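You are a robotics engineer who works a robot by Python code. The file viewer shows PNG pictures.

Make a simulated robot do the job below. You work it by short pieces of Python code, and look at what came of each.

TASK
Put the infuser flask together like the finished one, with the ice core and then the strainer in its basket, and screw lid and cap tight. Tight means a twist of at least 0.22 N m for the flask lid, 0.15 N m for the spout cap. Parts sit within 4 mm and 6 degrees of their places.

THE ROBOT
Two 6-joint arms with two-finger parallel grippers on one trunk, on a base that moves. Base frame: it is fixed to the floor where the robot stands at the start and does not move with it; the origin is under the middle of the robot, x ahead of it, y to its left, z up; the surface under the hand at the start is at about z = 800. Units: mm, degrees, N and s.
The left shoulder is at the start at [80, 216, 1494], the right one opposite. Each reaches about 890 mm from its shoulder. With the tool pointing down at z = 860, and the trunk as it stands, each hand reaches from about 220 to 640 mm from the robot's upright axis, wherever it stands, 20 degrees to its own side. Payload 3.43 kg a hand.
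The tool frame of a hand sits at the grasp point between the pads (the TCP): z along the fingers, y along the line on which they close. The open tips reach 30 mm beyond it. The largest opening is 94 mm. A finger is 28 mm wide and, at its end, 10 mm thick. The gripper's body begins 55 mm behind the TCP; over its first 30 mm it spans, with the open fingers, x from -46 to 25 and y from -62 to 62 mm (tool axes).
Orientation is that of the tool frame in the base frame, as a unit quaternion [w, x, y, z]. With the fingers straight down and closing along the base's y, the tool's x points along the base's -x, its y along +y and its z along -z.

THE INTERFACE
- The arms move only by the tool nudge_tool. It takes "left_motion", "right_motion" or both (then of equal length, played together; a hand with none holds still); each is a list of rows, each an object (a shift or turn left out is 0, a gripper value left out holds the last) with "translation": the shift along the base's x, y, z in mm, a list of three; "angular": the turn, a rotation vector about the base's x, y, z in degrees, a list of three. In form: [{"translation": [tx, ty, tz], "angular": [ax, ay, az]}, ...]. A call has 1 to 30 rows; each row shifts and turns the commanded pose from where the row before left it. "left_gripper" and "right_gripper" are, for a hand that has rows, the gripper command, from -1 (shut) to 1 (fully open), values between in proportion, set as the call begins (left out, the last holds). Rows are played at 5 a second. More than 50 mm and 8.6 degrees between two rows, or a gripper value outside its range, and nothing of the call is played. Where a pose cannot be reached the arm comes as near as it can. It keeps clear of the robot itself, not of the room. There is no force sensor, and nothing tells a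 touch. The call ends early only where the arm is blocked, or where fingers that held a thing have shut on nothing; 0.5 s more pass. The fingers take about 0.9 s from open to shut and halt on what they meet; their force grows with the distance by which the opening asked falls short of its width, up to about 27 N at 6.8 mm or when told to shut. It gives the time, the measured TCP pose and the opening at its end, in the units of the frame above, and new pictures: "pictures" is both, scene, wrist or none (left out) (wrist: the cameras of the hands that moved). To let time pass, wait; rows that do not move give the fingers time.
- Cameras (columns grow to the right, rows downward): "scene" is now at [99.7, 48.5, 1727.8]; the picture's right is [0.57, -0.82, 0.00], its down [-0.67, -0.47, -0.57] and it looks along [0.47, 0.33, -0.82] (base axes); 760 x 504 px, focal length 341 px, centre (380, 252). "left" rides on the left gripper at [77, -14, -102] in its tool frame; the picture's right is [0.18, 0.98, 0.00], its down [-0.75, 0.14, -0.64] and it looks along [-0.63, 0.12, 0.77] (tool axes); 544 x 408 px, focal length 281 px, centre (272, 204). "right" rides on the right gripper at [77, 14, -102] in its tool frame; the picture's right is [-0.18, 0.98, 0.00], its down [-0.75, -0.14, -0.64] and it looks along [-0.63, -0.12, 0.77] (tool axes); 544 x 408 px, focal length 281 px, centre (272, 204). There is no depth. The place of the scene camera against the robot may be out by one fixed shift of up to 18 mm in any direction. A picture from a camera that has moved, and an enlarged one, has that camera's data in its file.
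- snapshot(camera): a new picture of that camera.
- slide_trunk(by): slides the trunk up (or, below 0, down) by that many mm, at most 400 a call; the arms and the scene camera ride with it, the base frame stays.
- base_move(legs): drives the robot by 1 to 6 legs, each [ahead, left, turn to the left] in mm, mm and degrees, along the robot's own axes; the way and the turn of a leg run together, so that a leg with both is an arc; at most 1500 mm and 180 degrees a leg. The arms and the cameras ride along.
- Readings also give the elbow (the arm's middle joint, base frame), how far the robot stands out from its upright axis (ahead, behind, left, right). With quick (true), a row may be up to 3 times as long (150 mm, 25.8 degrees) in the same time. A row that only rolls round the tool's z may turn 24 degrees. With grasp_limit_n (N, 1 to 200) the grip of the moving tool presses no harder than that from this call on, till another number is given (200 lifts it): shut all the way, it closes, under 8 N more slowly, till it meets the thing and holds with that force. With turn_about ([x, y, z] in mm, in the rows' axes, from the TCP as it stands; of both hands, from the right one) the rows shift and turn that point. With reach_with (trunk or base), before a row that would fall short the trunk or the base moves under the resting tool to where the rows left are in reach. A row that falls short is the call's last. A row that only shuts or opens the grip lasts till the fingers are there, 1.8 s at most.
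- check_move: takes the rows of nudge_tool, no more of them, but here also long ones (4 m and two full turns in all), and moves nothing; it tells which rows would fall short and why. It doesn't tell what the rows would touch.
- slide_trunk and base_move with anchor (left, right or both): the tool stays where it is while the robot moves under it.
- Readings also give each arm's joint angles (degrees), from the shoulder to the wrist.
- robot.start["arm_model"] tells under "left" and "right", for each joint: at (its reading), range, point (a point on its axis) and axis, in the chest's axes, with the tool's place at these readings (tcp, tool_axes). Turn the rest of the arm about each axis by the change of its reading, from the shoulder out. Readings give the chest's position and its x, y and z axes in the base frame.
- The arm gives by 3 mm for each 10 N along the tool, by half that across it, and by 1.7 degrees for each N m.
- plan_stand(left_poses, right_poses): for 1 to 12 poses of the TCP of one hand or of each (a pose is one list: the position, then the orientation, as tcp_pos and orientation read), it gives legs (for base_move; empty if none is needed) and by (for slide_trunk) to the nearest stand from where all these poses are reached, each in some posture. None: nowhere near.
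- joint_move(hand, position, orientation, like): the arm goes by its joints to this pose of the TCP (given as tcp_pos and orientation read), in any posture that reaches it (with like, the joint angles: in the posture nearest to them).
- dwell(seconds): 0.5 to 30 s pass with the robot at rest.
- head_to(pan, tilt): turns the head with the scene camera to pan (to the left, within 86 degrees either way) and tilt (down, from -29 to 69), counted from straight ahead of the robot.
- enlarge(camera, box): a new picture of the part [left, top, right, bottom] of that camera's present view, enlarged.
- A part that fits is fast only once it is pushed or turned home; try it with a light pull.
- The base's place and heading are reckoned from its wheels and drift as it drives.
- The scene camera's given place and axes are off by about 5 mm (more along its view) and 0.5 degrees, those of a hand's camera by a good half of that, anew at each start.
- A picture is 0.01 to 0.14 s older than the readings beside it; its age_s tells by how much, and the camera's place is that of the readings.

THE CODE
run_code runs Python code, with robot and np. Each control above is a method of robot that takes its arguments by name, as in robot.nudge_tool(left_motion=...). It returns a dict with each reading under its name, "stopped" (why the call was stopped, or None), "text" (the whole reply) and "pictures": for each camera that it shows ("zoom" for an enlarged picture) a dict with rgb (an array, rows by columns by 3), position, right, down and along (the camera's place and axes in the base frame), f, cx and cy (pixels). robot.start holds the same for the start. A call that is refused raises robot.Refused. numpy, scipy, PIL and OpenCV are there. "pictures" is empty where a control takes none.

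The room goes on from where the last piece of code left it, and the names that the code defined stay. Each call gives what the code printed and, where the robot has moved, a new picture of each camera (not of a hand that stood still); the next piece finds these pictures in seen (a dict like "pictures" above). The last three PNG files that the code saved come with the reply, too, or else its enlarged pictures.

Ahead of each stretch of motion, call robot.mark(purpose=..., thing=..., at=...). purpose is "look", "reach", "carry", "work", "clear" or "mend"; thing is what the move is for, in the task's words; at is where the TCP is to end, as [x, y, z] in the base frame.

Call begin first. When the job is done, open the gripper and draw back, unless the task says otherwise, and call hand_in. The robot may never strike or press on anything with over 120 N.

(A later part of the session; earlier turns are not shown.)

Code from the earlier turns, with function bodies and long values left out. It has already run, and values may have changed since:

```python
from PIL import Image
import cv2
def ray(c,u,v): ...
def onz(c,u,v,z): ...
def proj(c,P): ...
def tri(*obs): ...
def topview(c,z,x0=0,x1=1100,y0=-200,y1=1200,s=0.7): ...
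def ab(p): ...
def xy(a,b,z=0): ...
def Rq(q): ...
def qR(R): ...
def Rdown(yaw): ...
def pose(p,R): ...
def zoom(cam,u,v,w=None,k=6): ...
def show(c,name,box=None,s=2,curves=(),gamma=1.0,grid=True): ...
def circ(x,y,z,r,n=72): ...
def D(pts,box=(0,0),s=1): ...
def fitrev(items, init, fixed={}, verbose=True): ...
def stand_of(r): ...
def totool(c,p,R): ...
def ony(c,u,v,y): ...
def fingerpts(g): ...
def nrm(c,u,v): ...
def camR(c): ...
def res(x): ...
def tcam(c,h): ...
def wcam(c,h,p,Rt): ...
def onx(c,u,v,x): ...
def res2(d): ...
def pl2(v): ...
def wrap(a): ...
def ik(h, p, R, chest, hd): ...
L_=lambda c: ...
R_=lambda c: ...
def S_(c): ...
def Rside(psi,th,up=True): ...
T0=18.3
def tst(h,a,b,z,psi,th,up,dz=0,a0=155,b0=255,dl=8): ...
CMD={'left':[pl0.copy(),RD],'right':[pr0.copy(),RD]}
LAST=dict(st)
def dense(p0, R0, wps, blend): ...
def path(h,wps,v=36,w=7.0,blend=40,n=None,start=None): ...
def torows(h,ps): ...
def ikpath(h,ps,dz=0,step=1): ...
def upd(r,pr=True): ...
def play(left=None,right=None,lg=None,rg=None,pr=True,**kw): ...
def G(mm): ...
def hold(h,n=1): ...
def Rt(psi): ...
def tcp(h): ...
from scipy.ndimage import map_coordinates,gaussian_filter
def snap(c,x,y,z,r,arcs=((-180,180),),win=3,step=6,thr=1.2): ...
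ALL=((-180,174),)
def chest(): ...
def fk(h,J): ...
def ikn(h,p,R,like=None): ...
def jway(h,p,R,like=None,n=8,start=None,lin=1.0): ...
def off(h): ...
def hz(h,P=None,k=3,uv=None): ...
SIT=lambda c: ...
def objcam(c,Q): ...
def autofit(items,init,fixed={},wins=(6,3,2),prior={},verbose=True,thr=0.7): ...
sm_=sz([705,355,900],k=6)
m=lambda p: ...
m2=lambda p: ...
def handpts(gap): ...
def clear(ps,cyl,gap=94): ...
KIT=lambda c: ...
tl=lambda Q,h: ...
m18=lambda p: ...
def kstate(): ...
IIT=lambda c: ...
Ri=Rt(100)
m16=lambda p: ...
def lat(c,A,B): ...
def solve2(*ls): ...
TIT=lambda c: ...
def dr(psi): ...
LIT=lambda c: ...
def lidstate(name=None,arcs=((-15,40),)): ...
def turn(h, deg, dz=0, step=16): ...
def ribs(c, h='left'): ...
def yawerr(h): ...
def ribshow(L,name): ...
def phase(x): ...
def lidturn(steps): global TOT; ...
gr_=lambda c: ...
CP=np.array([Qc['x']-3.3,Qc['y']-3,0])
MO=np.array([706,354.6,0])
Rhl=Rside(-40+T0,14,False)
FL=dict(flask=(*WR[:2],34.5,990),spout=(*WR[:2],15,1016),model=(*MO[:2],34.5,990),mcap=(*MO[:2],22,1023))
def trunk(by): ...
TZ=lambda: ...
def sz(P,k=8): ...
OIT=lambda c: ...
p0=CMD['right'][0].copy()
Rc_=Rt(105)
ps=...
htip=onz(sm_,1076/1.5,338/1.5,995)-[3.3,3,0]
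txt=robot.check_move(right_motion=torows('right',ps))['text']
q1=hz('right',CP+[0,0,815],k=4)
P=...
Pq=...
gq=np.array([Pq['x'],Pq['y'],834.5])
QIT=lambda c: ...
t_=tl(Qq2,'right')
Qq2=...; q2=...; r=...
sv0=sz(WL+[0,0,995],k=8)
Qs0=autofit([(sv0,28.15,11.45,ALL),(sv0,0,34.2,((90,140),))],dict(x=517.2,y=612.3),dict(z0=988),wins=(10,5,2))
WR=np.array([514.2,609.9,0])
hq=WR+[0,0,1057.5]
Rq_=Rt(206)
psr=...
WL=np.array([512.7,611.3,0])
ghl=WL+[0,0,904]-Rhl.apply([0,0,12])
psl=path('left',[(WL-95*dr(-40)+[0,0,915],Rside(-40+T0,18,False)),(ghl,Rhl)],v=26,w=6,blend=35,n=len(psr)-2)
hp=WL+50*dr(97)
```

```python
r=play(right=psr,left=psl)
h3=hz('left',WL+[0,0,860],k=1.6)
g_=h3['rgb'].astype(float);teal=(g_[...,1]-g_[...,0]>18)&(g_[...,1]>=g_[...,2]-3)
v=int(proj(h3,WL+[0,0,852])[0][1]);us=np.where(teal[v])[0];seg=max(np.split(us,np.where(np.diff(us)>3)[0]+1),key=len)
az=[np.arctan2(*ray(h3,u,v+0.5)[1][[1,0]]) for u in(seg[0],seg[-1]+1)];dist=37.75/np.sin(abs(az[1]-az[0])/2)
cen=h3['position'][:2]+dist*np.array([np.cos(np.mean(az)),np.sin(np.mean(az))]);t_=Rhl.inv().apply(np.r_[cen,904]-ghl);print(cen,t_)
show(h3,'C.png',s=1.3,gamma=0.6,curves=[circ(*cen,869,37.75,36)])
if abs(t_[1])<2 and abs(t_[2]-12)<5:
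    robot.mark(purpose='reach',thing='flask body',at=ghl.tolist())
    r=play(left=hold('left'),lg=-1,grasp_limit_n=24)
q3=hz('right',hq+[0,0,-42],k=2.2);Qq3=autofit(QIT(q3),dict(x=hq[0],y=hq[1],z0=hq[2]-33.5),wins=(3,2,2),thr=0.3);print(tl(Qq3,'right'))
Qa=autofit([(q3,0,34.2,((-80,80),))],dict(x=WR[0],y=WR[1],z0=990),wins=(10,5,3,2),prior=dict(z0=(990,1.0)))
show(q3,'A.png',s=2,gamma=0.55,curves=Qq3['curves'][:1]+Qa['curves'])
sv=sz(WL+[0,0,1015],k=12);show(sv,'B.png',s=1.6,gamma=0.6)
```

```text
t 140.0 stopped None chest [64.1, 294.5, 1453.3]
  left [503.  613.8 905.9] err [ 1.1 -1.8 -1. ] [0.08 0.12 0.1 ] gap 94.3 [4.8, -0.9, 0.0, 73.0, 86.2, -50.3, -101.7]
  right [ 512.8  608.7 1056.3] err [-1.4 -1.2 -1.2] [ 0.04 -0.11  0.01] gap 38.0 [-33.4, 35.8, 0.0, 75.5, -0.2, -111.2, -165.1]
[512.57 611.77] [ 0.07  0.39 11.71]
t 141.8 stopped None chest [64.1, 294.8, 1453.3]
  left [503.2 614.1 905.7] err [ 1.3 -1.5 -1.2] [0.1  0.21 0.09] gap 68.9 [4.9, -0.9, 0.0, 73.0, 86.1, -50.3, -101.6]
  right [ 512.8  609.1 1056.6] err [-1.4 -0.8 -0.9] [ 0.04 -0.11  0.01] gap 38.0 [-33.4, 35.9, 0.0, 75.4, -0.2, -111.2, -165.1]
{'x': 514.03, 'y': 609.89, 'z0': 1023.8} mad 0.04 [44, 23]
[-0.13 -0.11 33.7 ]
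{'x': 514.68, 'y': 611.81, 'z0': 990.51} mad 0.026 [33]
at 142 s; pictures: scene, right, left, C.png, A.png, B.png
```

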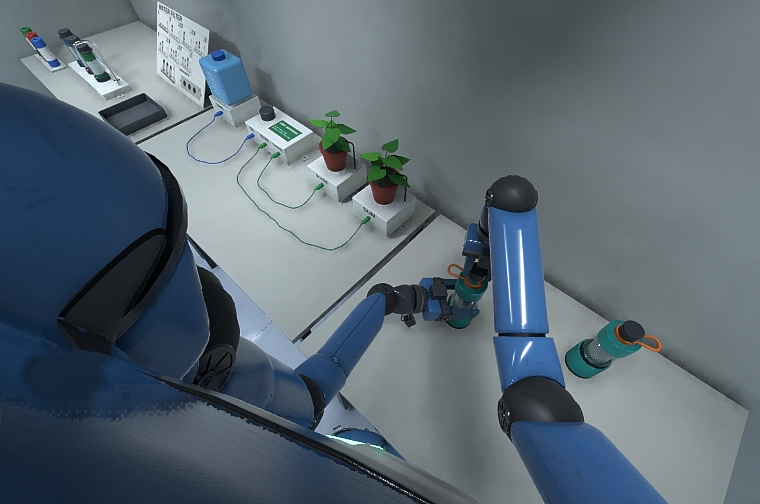

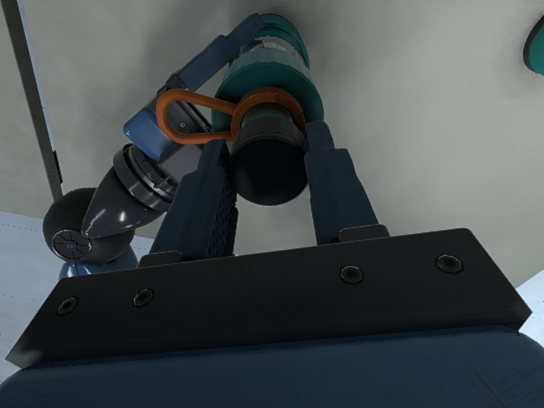

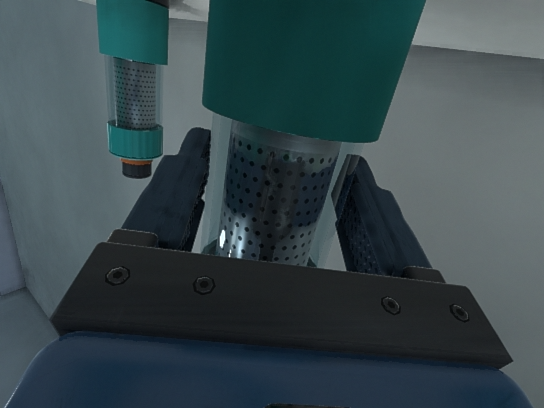

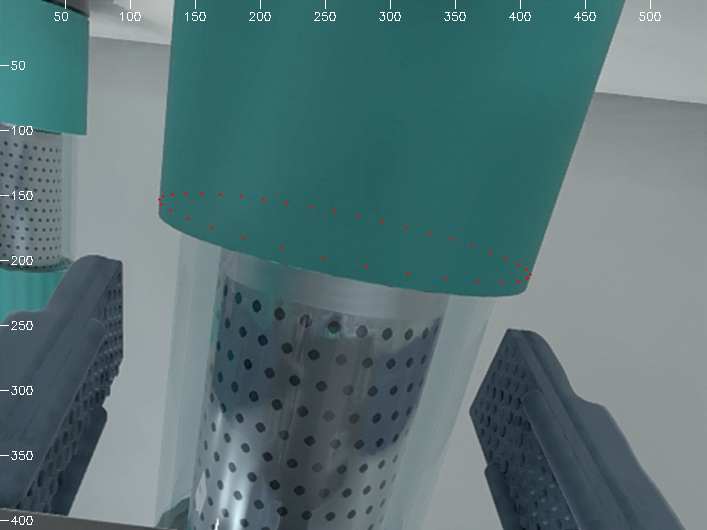

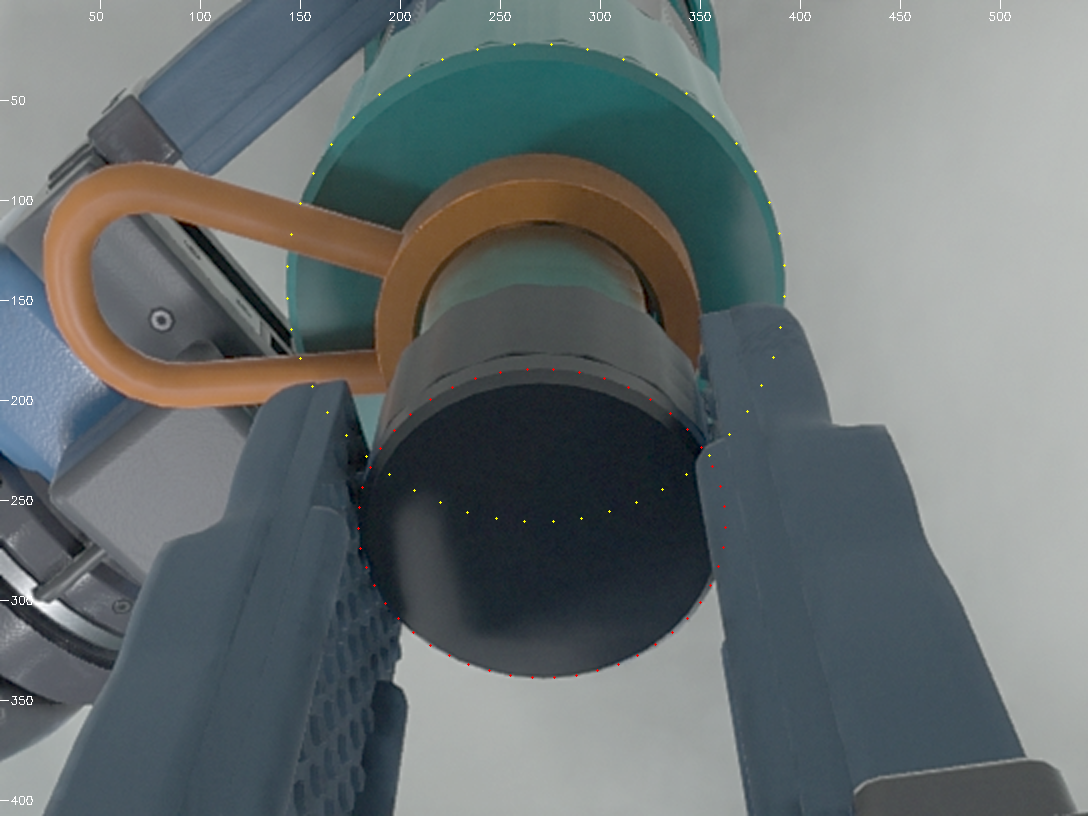

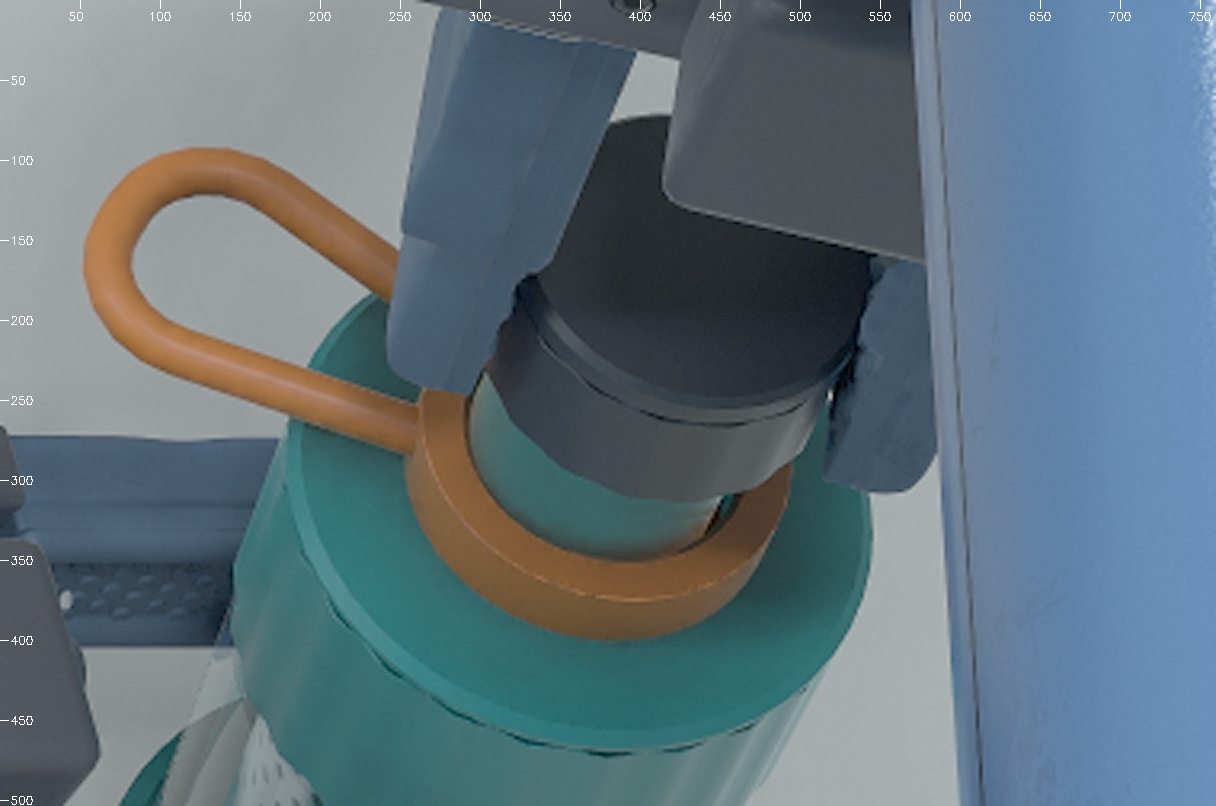

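```python
A_=fitrev([(sv,m16([(287,450),(297,385),(340,322),(872,540),(865,495)]),0,34.2),(sv,m16([(330,603),(430,695),(600,750),(740,727),(840,640)]),-1.2,34.2)],dict(x=517,y=612),dict(z0=988))
B_=fitrev([(sv,m16([(523,285),(560,350),(630,397),(720,413),(800,392),(850,350),(612,122),(665,115)]),20,19.44)],dict(x=517,y=612),dict(z0=1021.8))
print(lat(sv,A_,B_),np.array([-0.53,0.85])@[0.65,1.92])
cq=hq[:2]+[0.65,1.85]
def fkz(h): return round(float(fk(h,np.array(LAST[h+'_joint angles'])[[0,1,3,4,5,6]])[0][2]-CMD[h][0][2]),1)
def capribs(c,t):
    tc=tcam(c,'right');a=np.radians(np.arange(-55,55.1,0.25));rows=[]
    for dz in np.arange(-21,3,0.25):
        uv=proj(tc,np.stack([t[0]+19.5*np.cos(a),t[1]+19.5*np.sin(a),np.full(a.size,t[2]+dz)],1))-0.5
        rows.append(np.stack([map_coordinates(c['rgb'][...,k].astype(float),[uv[:,1],uv[:,0]],order=1) for k in range(3)],1))
    return np.array(rows)
CR=[]
def capstate():
    p=CMD['right'][0];c=hz('right',p+[0,0,-30],k=2.2)
    Q=autofit(QIT(c),dict(x=p[0],y=p[1],z0=p[2]-33.6),wins=(4,2,2),thr=0.3,verbose=False);t=tl(Q,'right')
    Z=autofit([(c,0,34.2,((-55,55),))],dict(z0=990-max(0,fkz('right')-FK0)),dict(x=Q['x'],y=Q['y']),wins=(4,3,2),verbose=False)
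    c2=hz('right',p+[0,0,-25]+CMD['right'][1].apply([12,0,0]),k=4.5);CR.append(capribs(c2,t))
    print('cmd z',round(p[2],1),'in hand',t,'cap bottom over lid edge',round(Q['z0']-Z['z0'],1),'fk z',fkz('right'),'lag',yawerr('right'),'left',yawerr('left'))
    return c,Q,Z
FK0=fkz('right');print(FK0,yawerr('right'),yawerr('left'))
robot.mark(purpose='carry',thing='spout cap',at=[cq[0],cq[1],1040])
r=play(right=[(np.r_[cq,z],Rq_) for z in(1057,1055,1052,1049,1046,1043,1041,1040)])
c,Q,Z=capstate();show(c,'A.png',s=1.6,gamma=0.55,curves=Q['curves'][:1]+Z['curves'])
sv=sz(WL+[0,0,1005],k=12);show(sv,'B.png',s=1.3,gamma=0.6)
lb0=hz('left',uv=(272,200),k=2.5)
zz=hz('left',uv=(136,150),k=6);Image.fromarray((255*(zz['rgb'][::-1,::-1]/255.)**0.7).astype(np.uint8)).resize((816,612)).save('C.png')
```

```text
{'x': 516.9, 'y': 612.9} rms 0.17
{'x': 516.2, 'y': 611.2} rms 0.27
(array([-0.53,  0.85]), np.float64(1.0657653538172336)) 1.2874999999999999
0.1 -0.04 0.06
t 143.6 stopped None chest [64.4, 295.0, 1453.3]
  left [503.2 614.  906.9] err [ 1.3 -1.6 -0. ] [ 0.08  0.21 -0.07] gap 68.9 [4.8, -0.8, 0.0, 72.9, 86.1, -50.3, -101.6]
  right [ 512.4  609.9 1039.5] err [-2.5 -1.9 -0.5] [-0.11 -0.04  0.01] gap 38.0 [-33.4, 35.4, 0.0, 73.0, -0.1, -108.4, -165.0]
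cmd z 1040.0 in hand [-0.05 -0.09 33.71] cap bottom over lid edge 17.8 fk z -0.3 lag -0.1 left -0.04
at 144 s; pictures: scene, right, A.png, B.png, C.png
```

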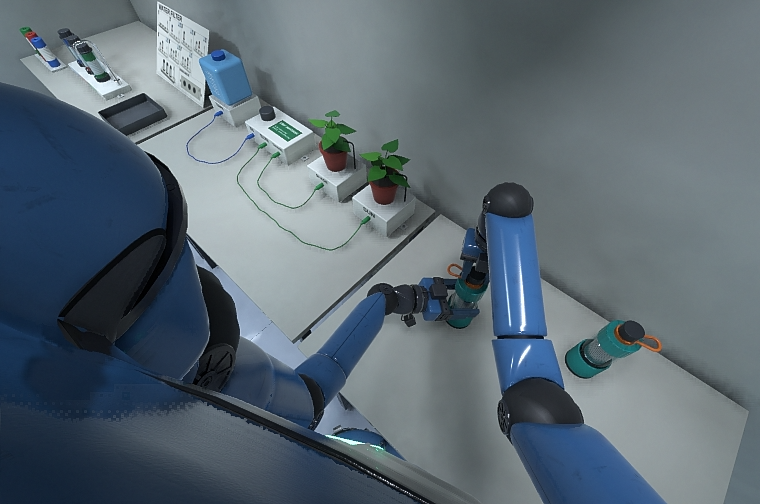

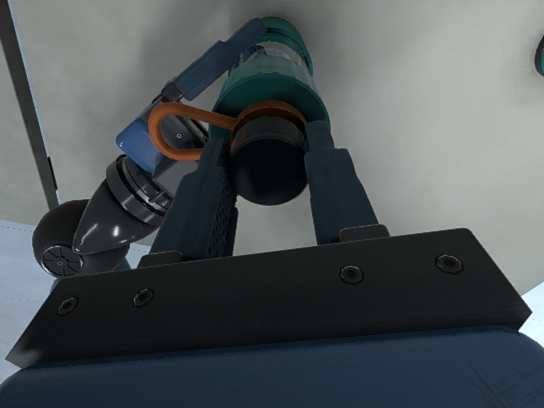

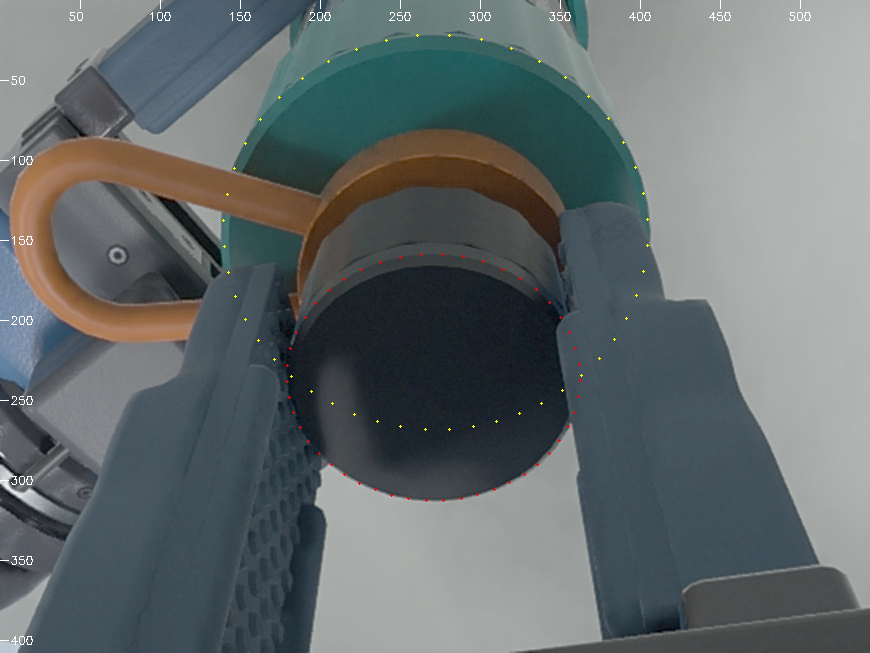

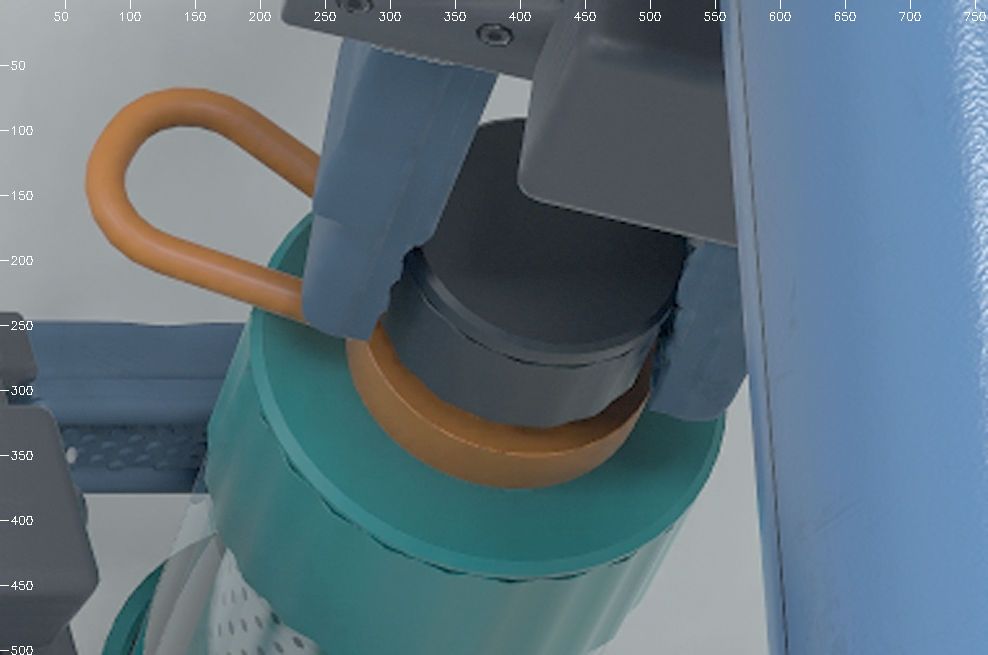

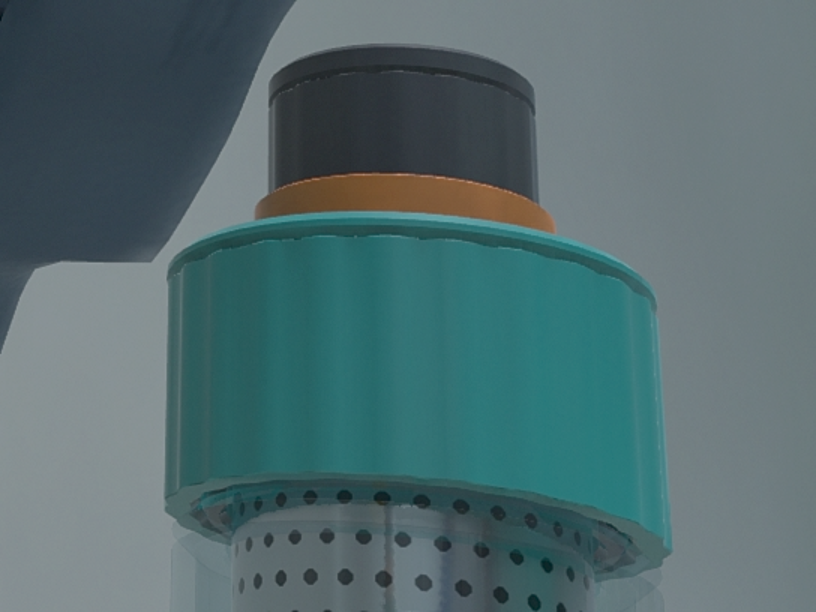

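```python
r=play(right=[(np.r_[cq,z],Rq_) for z in(1038.5,1037,1036)])
c,Q,Z=capstate()
sv=sz(WL+[0,0,1005],k=12);show(sv,'B.png',s=1.3,gamma=0.6)
```

```text
t 144.3 stopped None chest [63.2, 293.6, 1454.2]
  left [503.1 614.  906.9] err [ 1.2 -1.6 -0. ] [0.01 0.23 0.02] gap 68.9 [4.9, -0.7, 0.0, 72.7, 86.2, -50.3, -101.7]
  right [ 512.4  609.9 1039.4] err [-2.5 -1.9  3.4] [ 0.04 -0.11  0.01] gap 38.0 [-33.4, 35.5, 0.0, 72.7, -0.1, -108.2, -165.1]
cmd z 1036.0 in hand [-0.03 -0.07 33.68] cap bottom over lid edge 17.8 fk z 3.9 lag -0.01 left 0.06
at 144 s; pictures: scene, B.png
```

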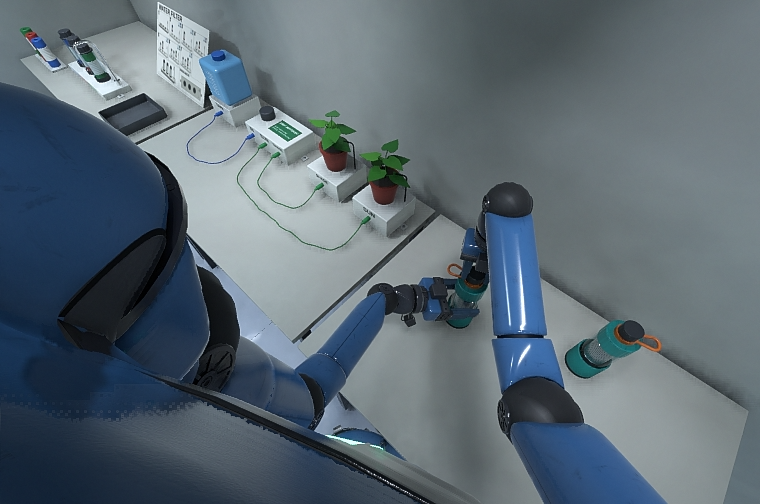

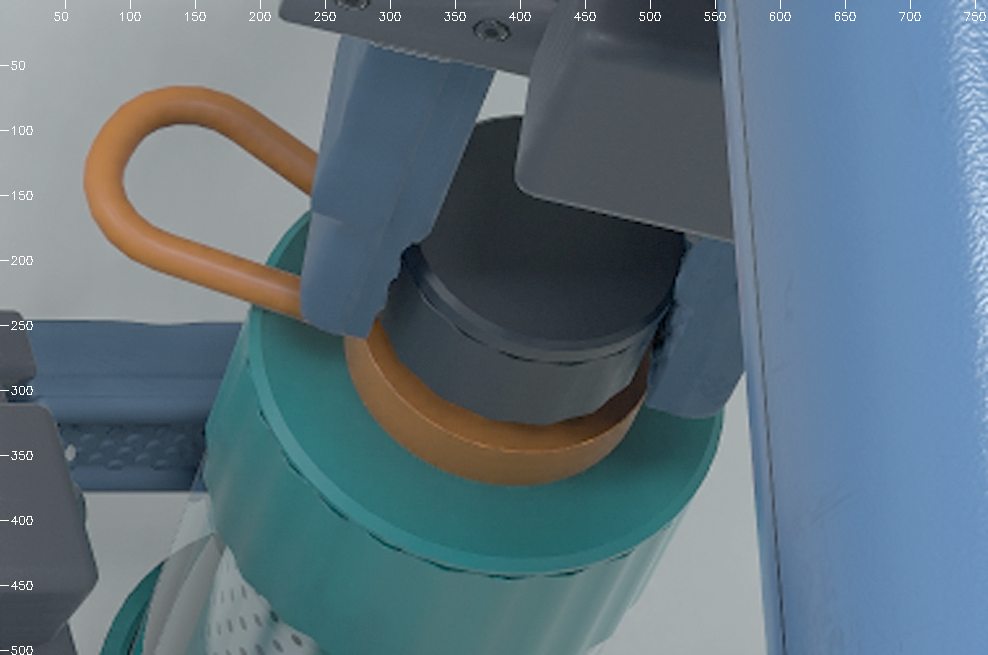

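```python
TQ=0
def capturn(steps):
    global TQ
    for d,dz in steps:
        r=play(right=turn('right',d,dz=dz,step=15),pr=False);TQ+=d
        c,Q,Z=capstate();ye=yawerr('right');y2=np.degrees((tcp('right')[1]*CMD['right'][1].inv()).as_rotvec())[2]
        print('   total',TQ,'J7',r['right_joint angles'][6],'lag reading',round(y2,2),'gap',r['right_finger_gap'])
        if (ye+y2)/2>0.27: print('resistance');break
    ribshow(CR[-5:],'A.png');sv=sz(WL+[0,0,1005],k=12);show(sv,'B.png',s=1.2,gamma=0.6)
    lb1=hz('left',uv=(272,200),k=2.5);Image.fromarray(np.hstack([lb0['rgb'],lb1['rgb']])).save('C.png')
robot.mark(purpose='work',thing='spout cap',at=[cq[0],cq[1],1035])
capturn([(145,0),(100,0),(43,-0.5),(43,-0.5)])
```

```text
cmd z 1036.0 in hand [ 0.1   0.01 33.46] cap bottom over lid edge 16.0 fk z 3.0 lag 0.22 left 0.08
   total 145 J7 -20.3 lag reading 0.15 gap 38.0
cmd z 1036.0 in hand [ 0.19 -0.01 33.33] cap bottom over lid edge 15.3 fk z 2.2 lag 0.16 left 0.06
   total 245 J7 79.8 lag reading 0.08 gap 38.0
cmd z 1035.5 in hand [ 0.08 -0.01 33.48] cap bottom over lid edge 15.0 fk z 2.6 lag 0.26 left 0.08
   total 288 J7 122.7 lag reading 0.1 gap 38.0
cmd z 1035.0 in hand [ 0.04 -0.03 33.6 ] cap bottom over lid edge 14.7 fk z 2.6 lag 0.26 left -0.02
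   total 331 J7 165.6 lag reading 0.28 gap 38.0
at 151 s; pictures: scene, right, A.png, B.png, C.png
```

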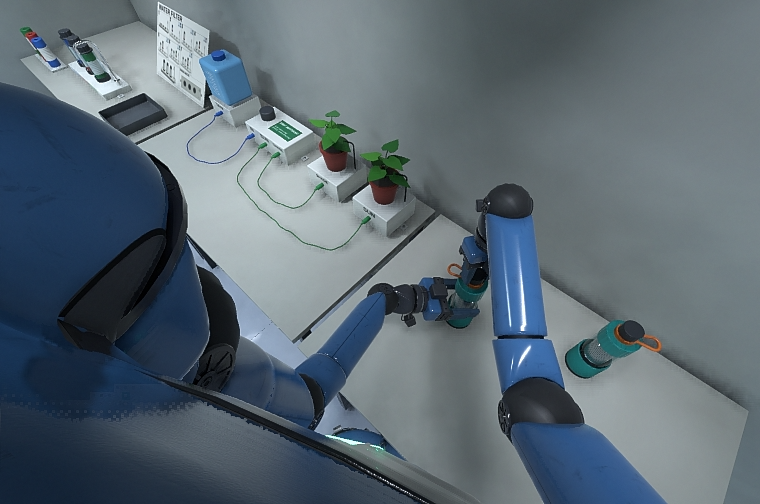

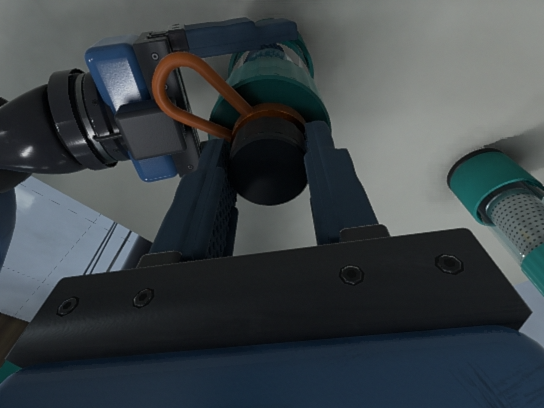

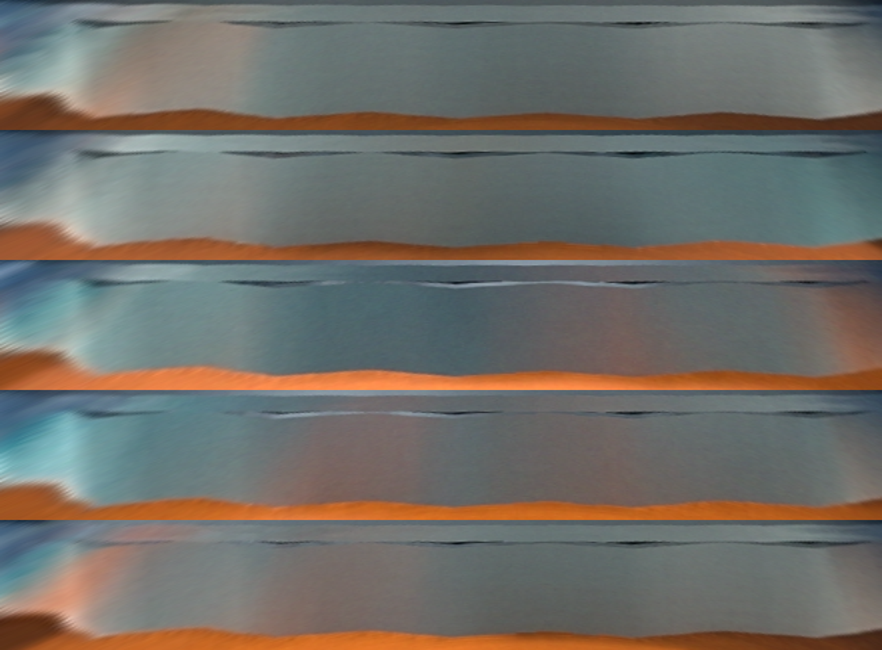

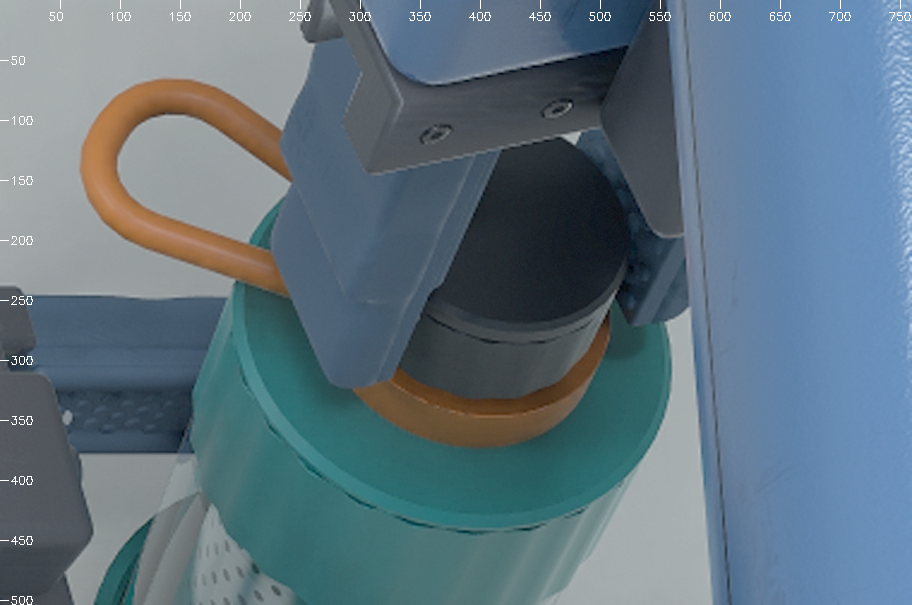

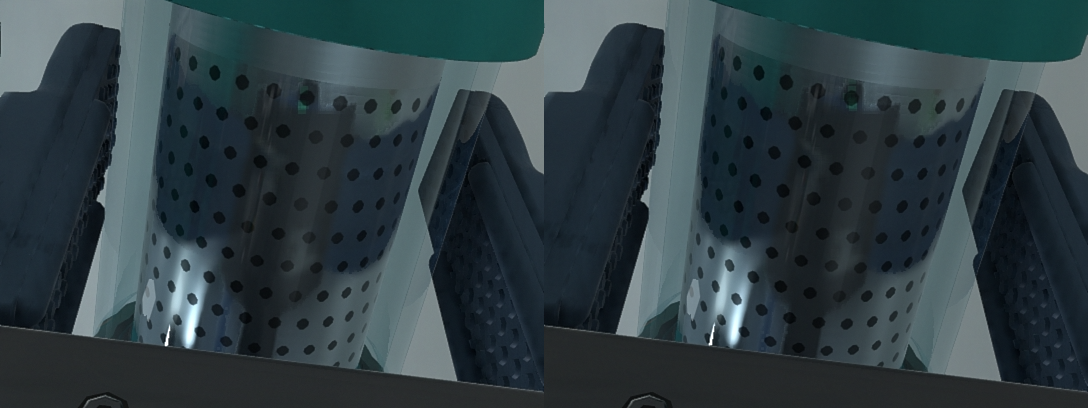

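```python
robot.mark(purpose='work',thing='spout cap',at=[cq[0],cq[1],1035])
p=CMD['right'][0]
r=play(right=[(p+[0,0,1.2],CMD['right'][1]),(p+[0,0,2.2],CMD['right'][1])],rg=G(50),pr=False);print(r['right_finger_gap']);assert r['right_finger_gap']>45
r=play(right=turn('right',-292.5,step=22),pr=False)
r=play(right=hold('right'),rg=-1,grasp_limit_n=22)
c,Q,Z=capstate()
def capturn(steps,thr=0.45):
    global TQ
    for d,dz in steps:
        r=play(right=turn('right',d,dz=dz,step=15),pr=False);TQ+=d
        c,Q,Z=capstate();ye=yawerr('right');y2=np.degrees((tcp('right')[1]*CMD['right'][1].inv()).as_rotvec())[2]
        print('   total',TQ,'J7',r['right_joint angles'][6],'lag reading',round(y2,2),'gap',r['right_finger_gap'])
        if (ye+y2)/2>thr: print('resistance');break
    ribshow(CR[-5:],'A.png');sv=sz(WL+[0,0,1005],k=12);show(sv,'B.png',s=1.2,gamma=0.6)
    lb1=hz('left',uv=(272,200),k=2.5);Image.fromarray(np.hstack([lb0['rgb'],lb1['rgb']])).save('C.png')
bgL=hz('left',uv=(136,150),k=6)
capturn([(80,-1.3),(55,-0.5),(35,-0.3),(35,-0.3)])
```

```text
49.7
t 156.5 stopped None chest [63.6, 295.1, 1452.0]
  left [503.  614.1 907. ] err [ 1.1 -1.5  0.1] [-0.01  0.23 -0.14] gap 68.9 [4.9, -0.9, 0.0, 72.9, 86.2, -50.4, -101.7]
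  right [ 513.1  610.  1035.3] err [-1.8 -1.8 -1.9] [ 0.23 -0.1   0.04] gap 37.5 [-33.4, 35.3, 0.0, 72.7, 0.0, -107.8, -126.5]
cmd z 1037.2 in hand [-0.24 -0.15 33.26] cap bottom over lid edge 15.1 fk z -1.4 lag -0.08 left -0.03
cmd z 1035.9 in hand [-0.21 -0.08 33.16] cap bottom over lid edge 14.4 fk z -0.5 lag -0.07 left -0.03
   total 411 J7 -46.4 lag reading -0.2 gap 37.5
cmd z 1035.4 in hand [-0.2  -0.06 33.15] cap bottom over lid edge 13.9 fk z -1.5 lag -0.04 left -0.02
   total 466 J7 8.4 lag reading 0.02 gap 37.5
cmd z 1035.1 in hand [-0.21 -0.06 33.15] cap bottom over lid edge 14.1 fk z -0.2 lag -0.21 left -0.13
   total 501 J7 43.6 lag reading -0.06 gap 37.5
cmd z 1034.8 in hand [-0.18 -0.06 33.11] cap bottom over lid edge 13.6 fk z -0.9 lag -0.38 left -0.05
   total 536 J7 78.8 lag reading -0.36 gap 37.5
at 162 s; pictures: scene, right, A.png, B.png, C.png
```

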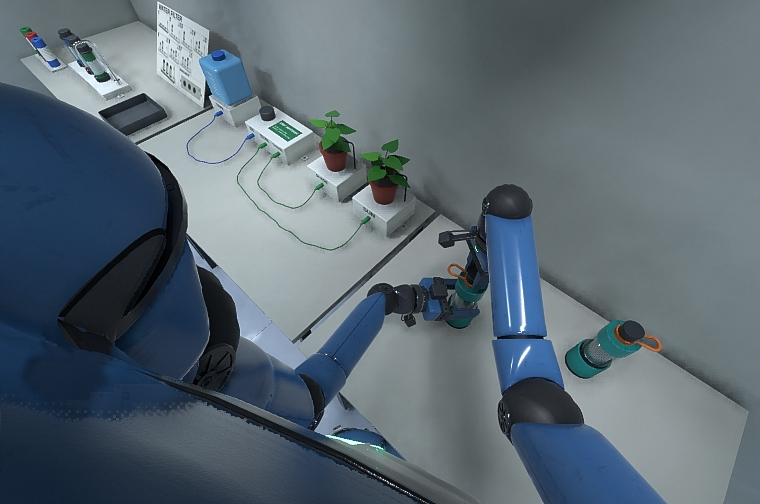

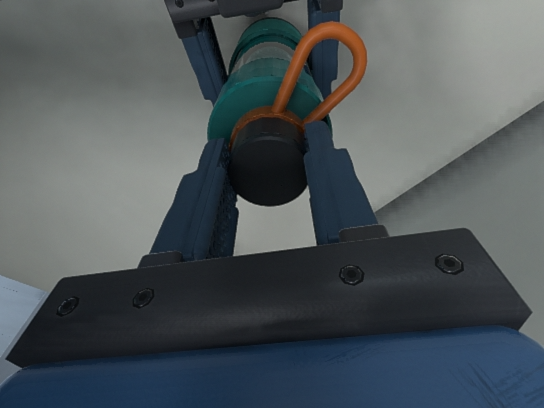

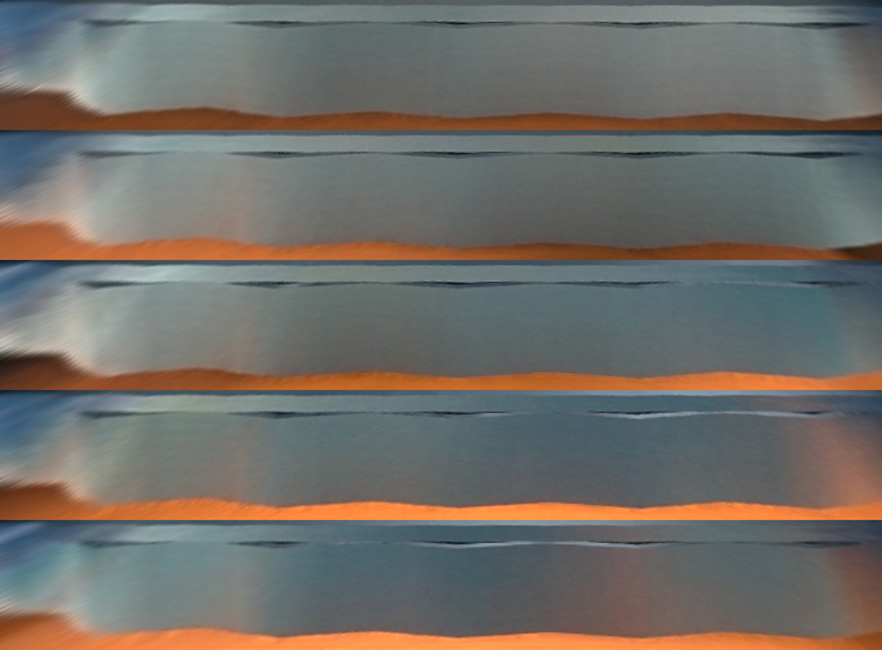

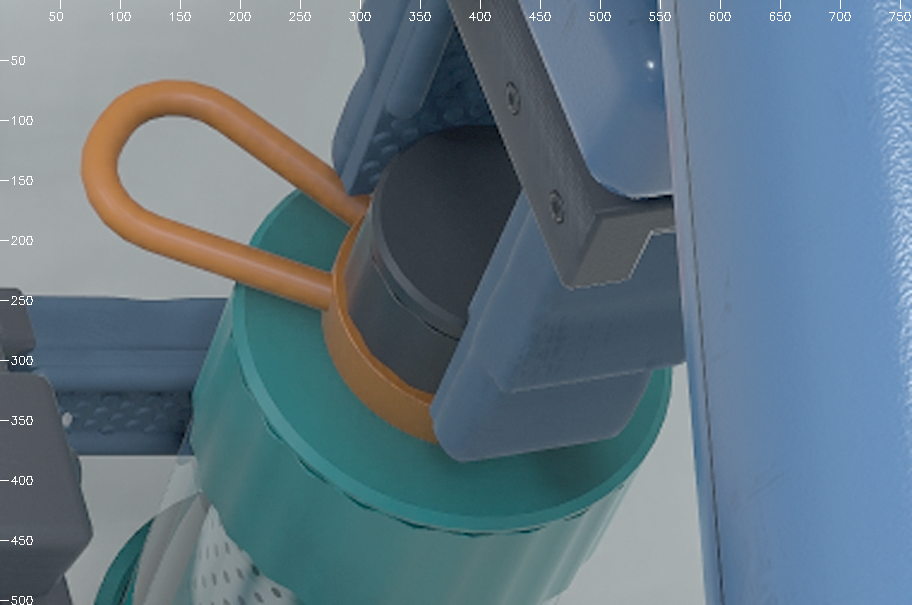

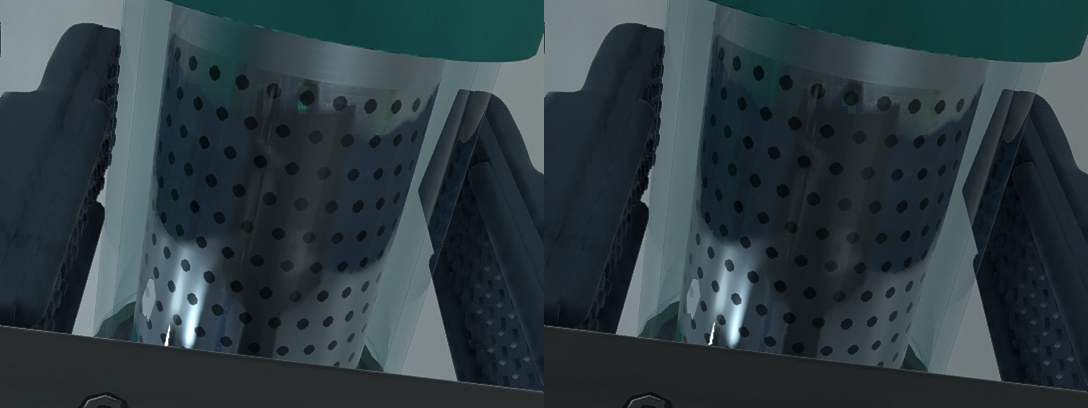

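```python
capturn([(30,-0.6),(30,-0.3),(28,-0.2)],thr=0.3)
bg1=hz('left',uv=(136,150),k=6);print(cv2.phaseCorrelate(gr_(bgL),gr_(bg1)),bgL['f'])
```

```text
cmd z 1034.2 in hand [ 1.19 -0.   32.94] cap bottom over lid edge 13.2 fk z -0.7 lag 0.35 left -0.66
   total 566 J7 108.0 lag reading 0.43 gap 38.2
resistance
((-0.39034099238034514, 0.29201074167866636), 0.27385659656897493) 1688.7
at 163 s; pictures: scene, right, A.png, B.png, C.png
```

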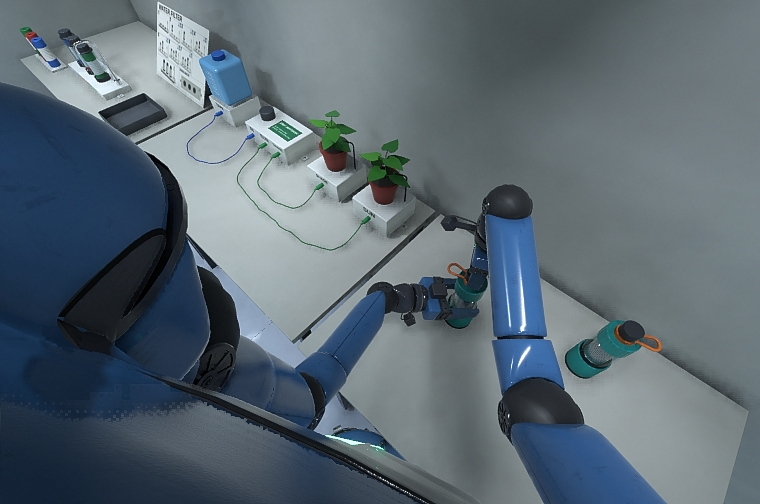

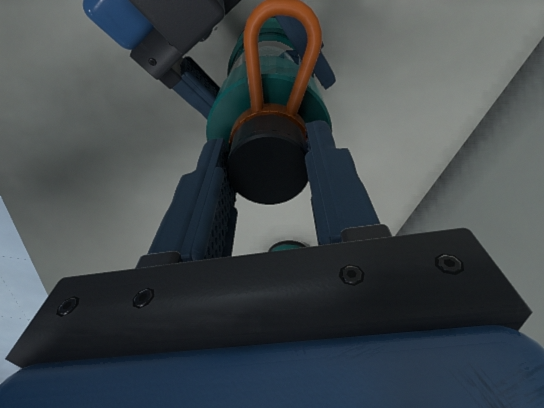

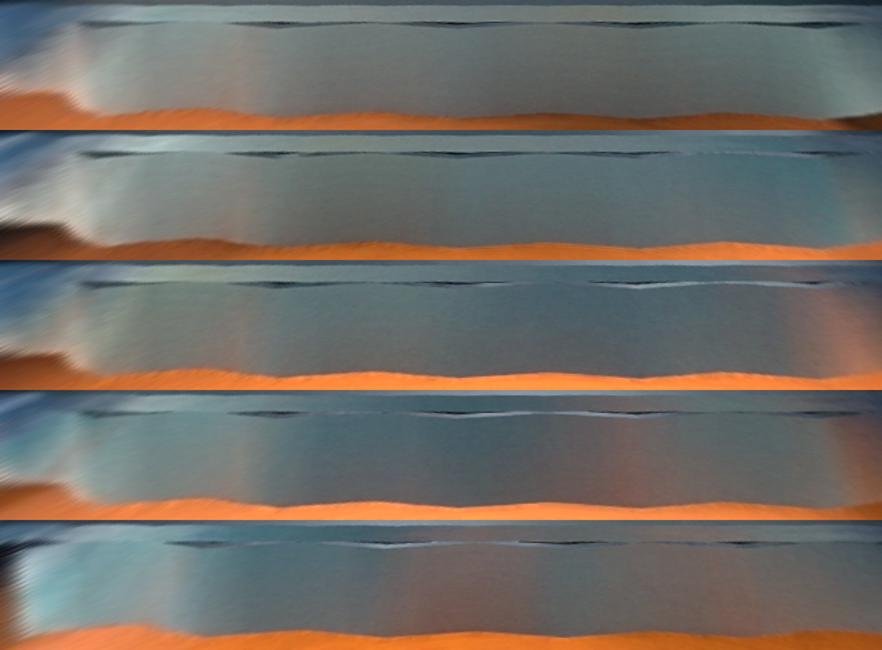

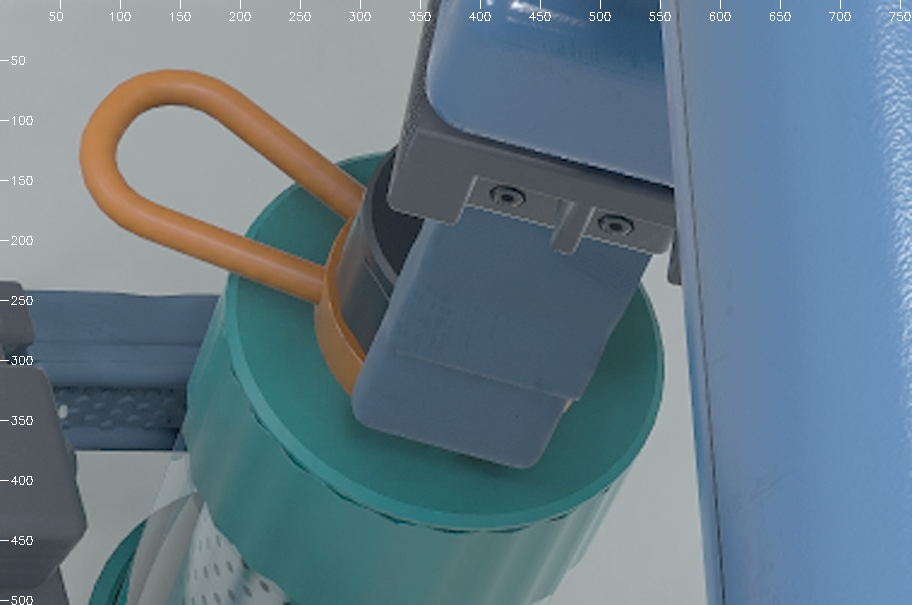

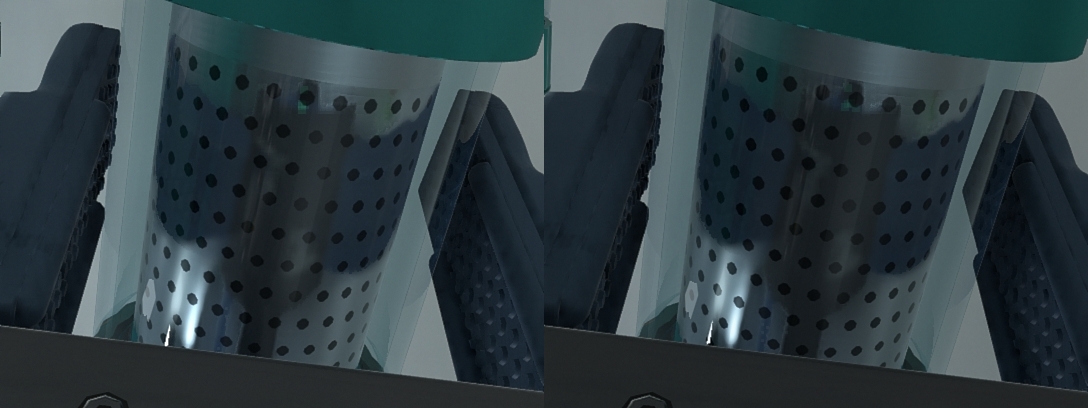

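```python
p0=CMD['right'][0].copy();er=xy(768,285,1078);el_=ghl-125*dr(-40)+[0,0,8]
robot.mark(purpose='clear',thing='spout cap',at=er.tolist())
r=play(right=hold('right'),rg=1,pr=False);assert r['right_finger_gap']>80
psr=path('right',[(np.r_[p0[:2],1076],None),(er,None)],v=26,blend=10)
robot.mark(purpose='clear',thing='flask body',at=el_.tolist())
r=play(right=psr[:6],left=hold('left',6),lg=1,pr=False);assert r['left_finger_gap']>90
r=play(right=psr[6:],left=path('left',[(el_,None)],v=26))
f1=sz(WL+[0,0,915],k=5.5)
Qf=autofit([(f1,0,37.9,((-70,70),))],dict(x=517.5,y=612.8),dict(z0=800),wins=(8,4,2))
f2=sz([709,357.6,915],k=5)
Qg=autofit([(f2,0,37.9,((-70,70),))],dict(x=709.3,y=357.6),dict(z0=800),wins=(6,4,2))
for c,Q in((f1,Qf),(f2,Qg)):
    c2=sz([Q['x'],Q['y'],995],k=9)
    Z=autofit([(c,'sleeve',37.75,((-100,100),)),(c,'basket',23.7,((-40,40),)),(c2,'lidbot',34.1,((-60,60),)),(c2,'lid',34.2,((-60,60),)),(c2,'ring',21.45,((-50,50),)),(c2,'cap',19.44,((110,250),))],dict(sleeve=70,basket=69.5,lidbot=150.7,lid=187,ring=190,cap=221),dict(x=Q['x'],y=Q['y'],z0=800),wins=(3,2,2))
show(f1,'A.png',s=1.5,gamma=0.7);show(f2,'B.png',s=1.5,gamma=0.7)
lv=hz('left',WL+[0,0,905],k=1.3);Image.fromarray((255*(lv['rgb'][::-1,::-1]/255.)**0.7).astype(np.uint8)).resize((1088,816)).save('C.png')
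```

```text
t 167.7 stopped None chest [63.1, 294.7, 1452.0]
  left [386.6 659.3 916.2] err [ 0.9 -2.5  1.3] [0.04 0.39 0.02] gap 93.6 [26.9, -10.6, 0.0, 84.4, 80.1, -71.4, -102.6]
  right [ 636.   509.7 1076.2] err [-3.7 -2.  -1.8] [-0.06  0.15 -0.34] gap 93.6 [-16.8, 37.2, 0.0, 76.7, 0.0, -114.1, 92.2]
{'x': 516.56, 'y': 613.6} mad 0.042 [29]
{'x': 706.79, 'y': 358.4} mad 0.376 [15]
{'sleeve': 70.1, 'basket': 67.0, 'lidbot': 150.5, 'lid': 186.88, 'ring': 190.23, 'cap': 220.2} mad 0.199 [38, 17, 19, 25, 13, 28]
{'sleeve': 70.74, 'basket': 70.29, 'lidbot': 150.92, 'lid': 187.85, 'ring': 190.81, 'cap': 254.9} mad 0.213 [13, 9, 8, 8, 10, 0]
at 168 s; pictures: scene, right, left, A.png, B.png, C.png
```

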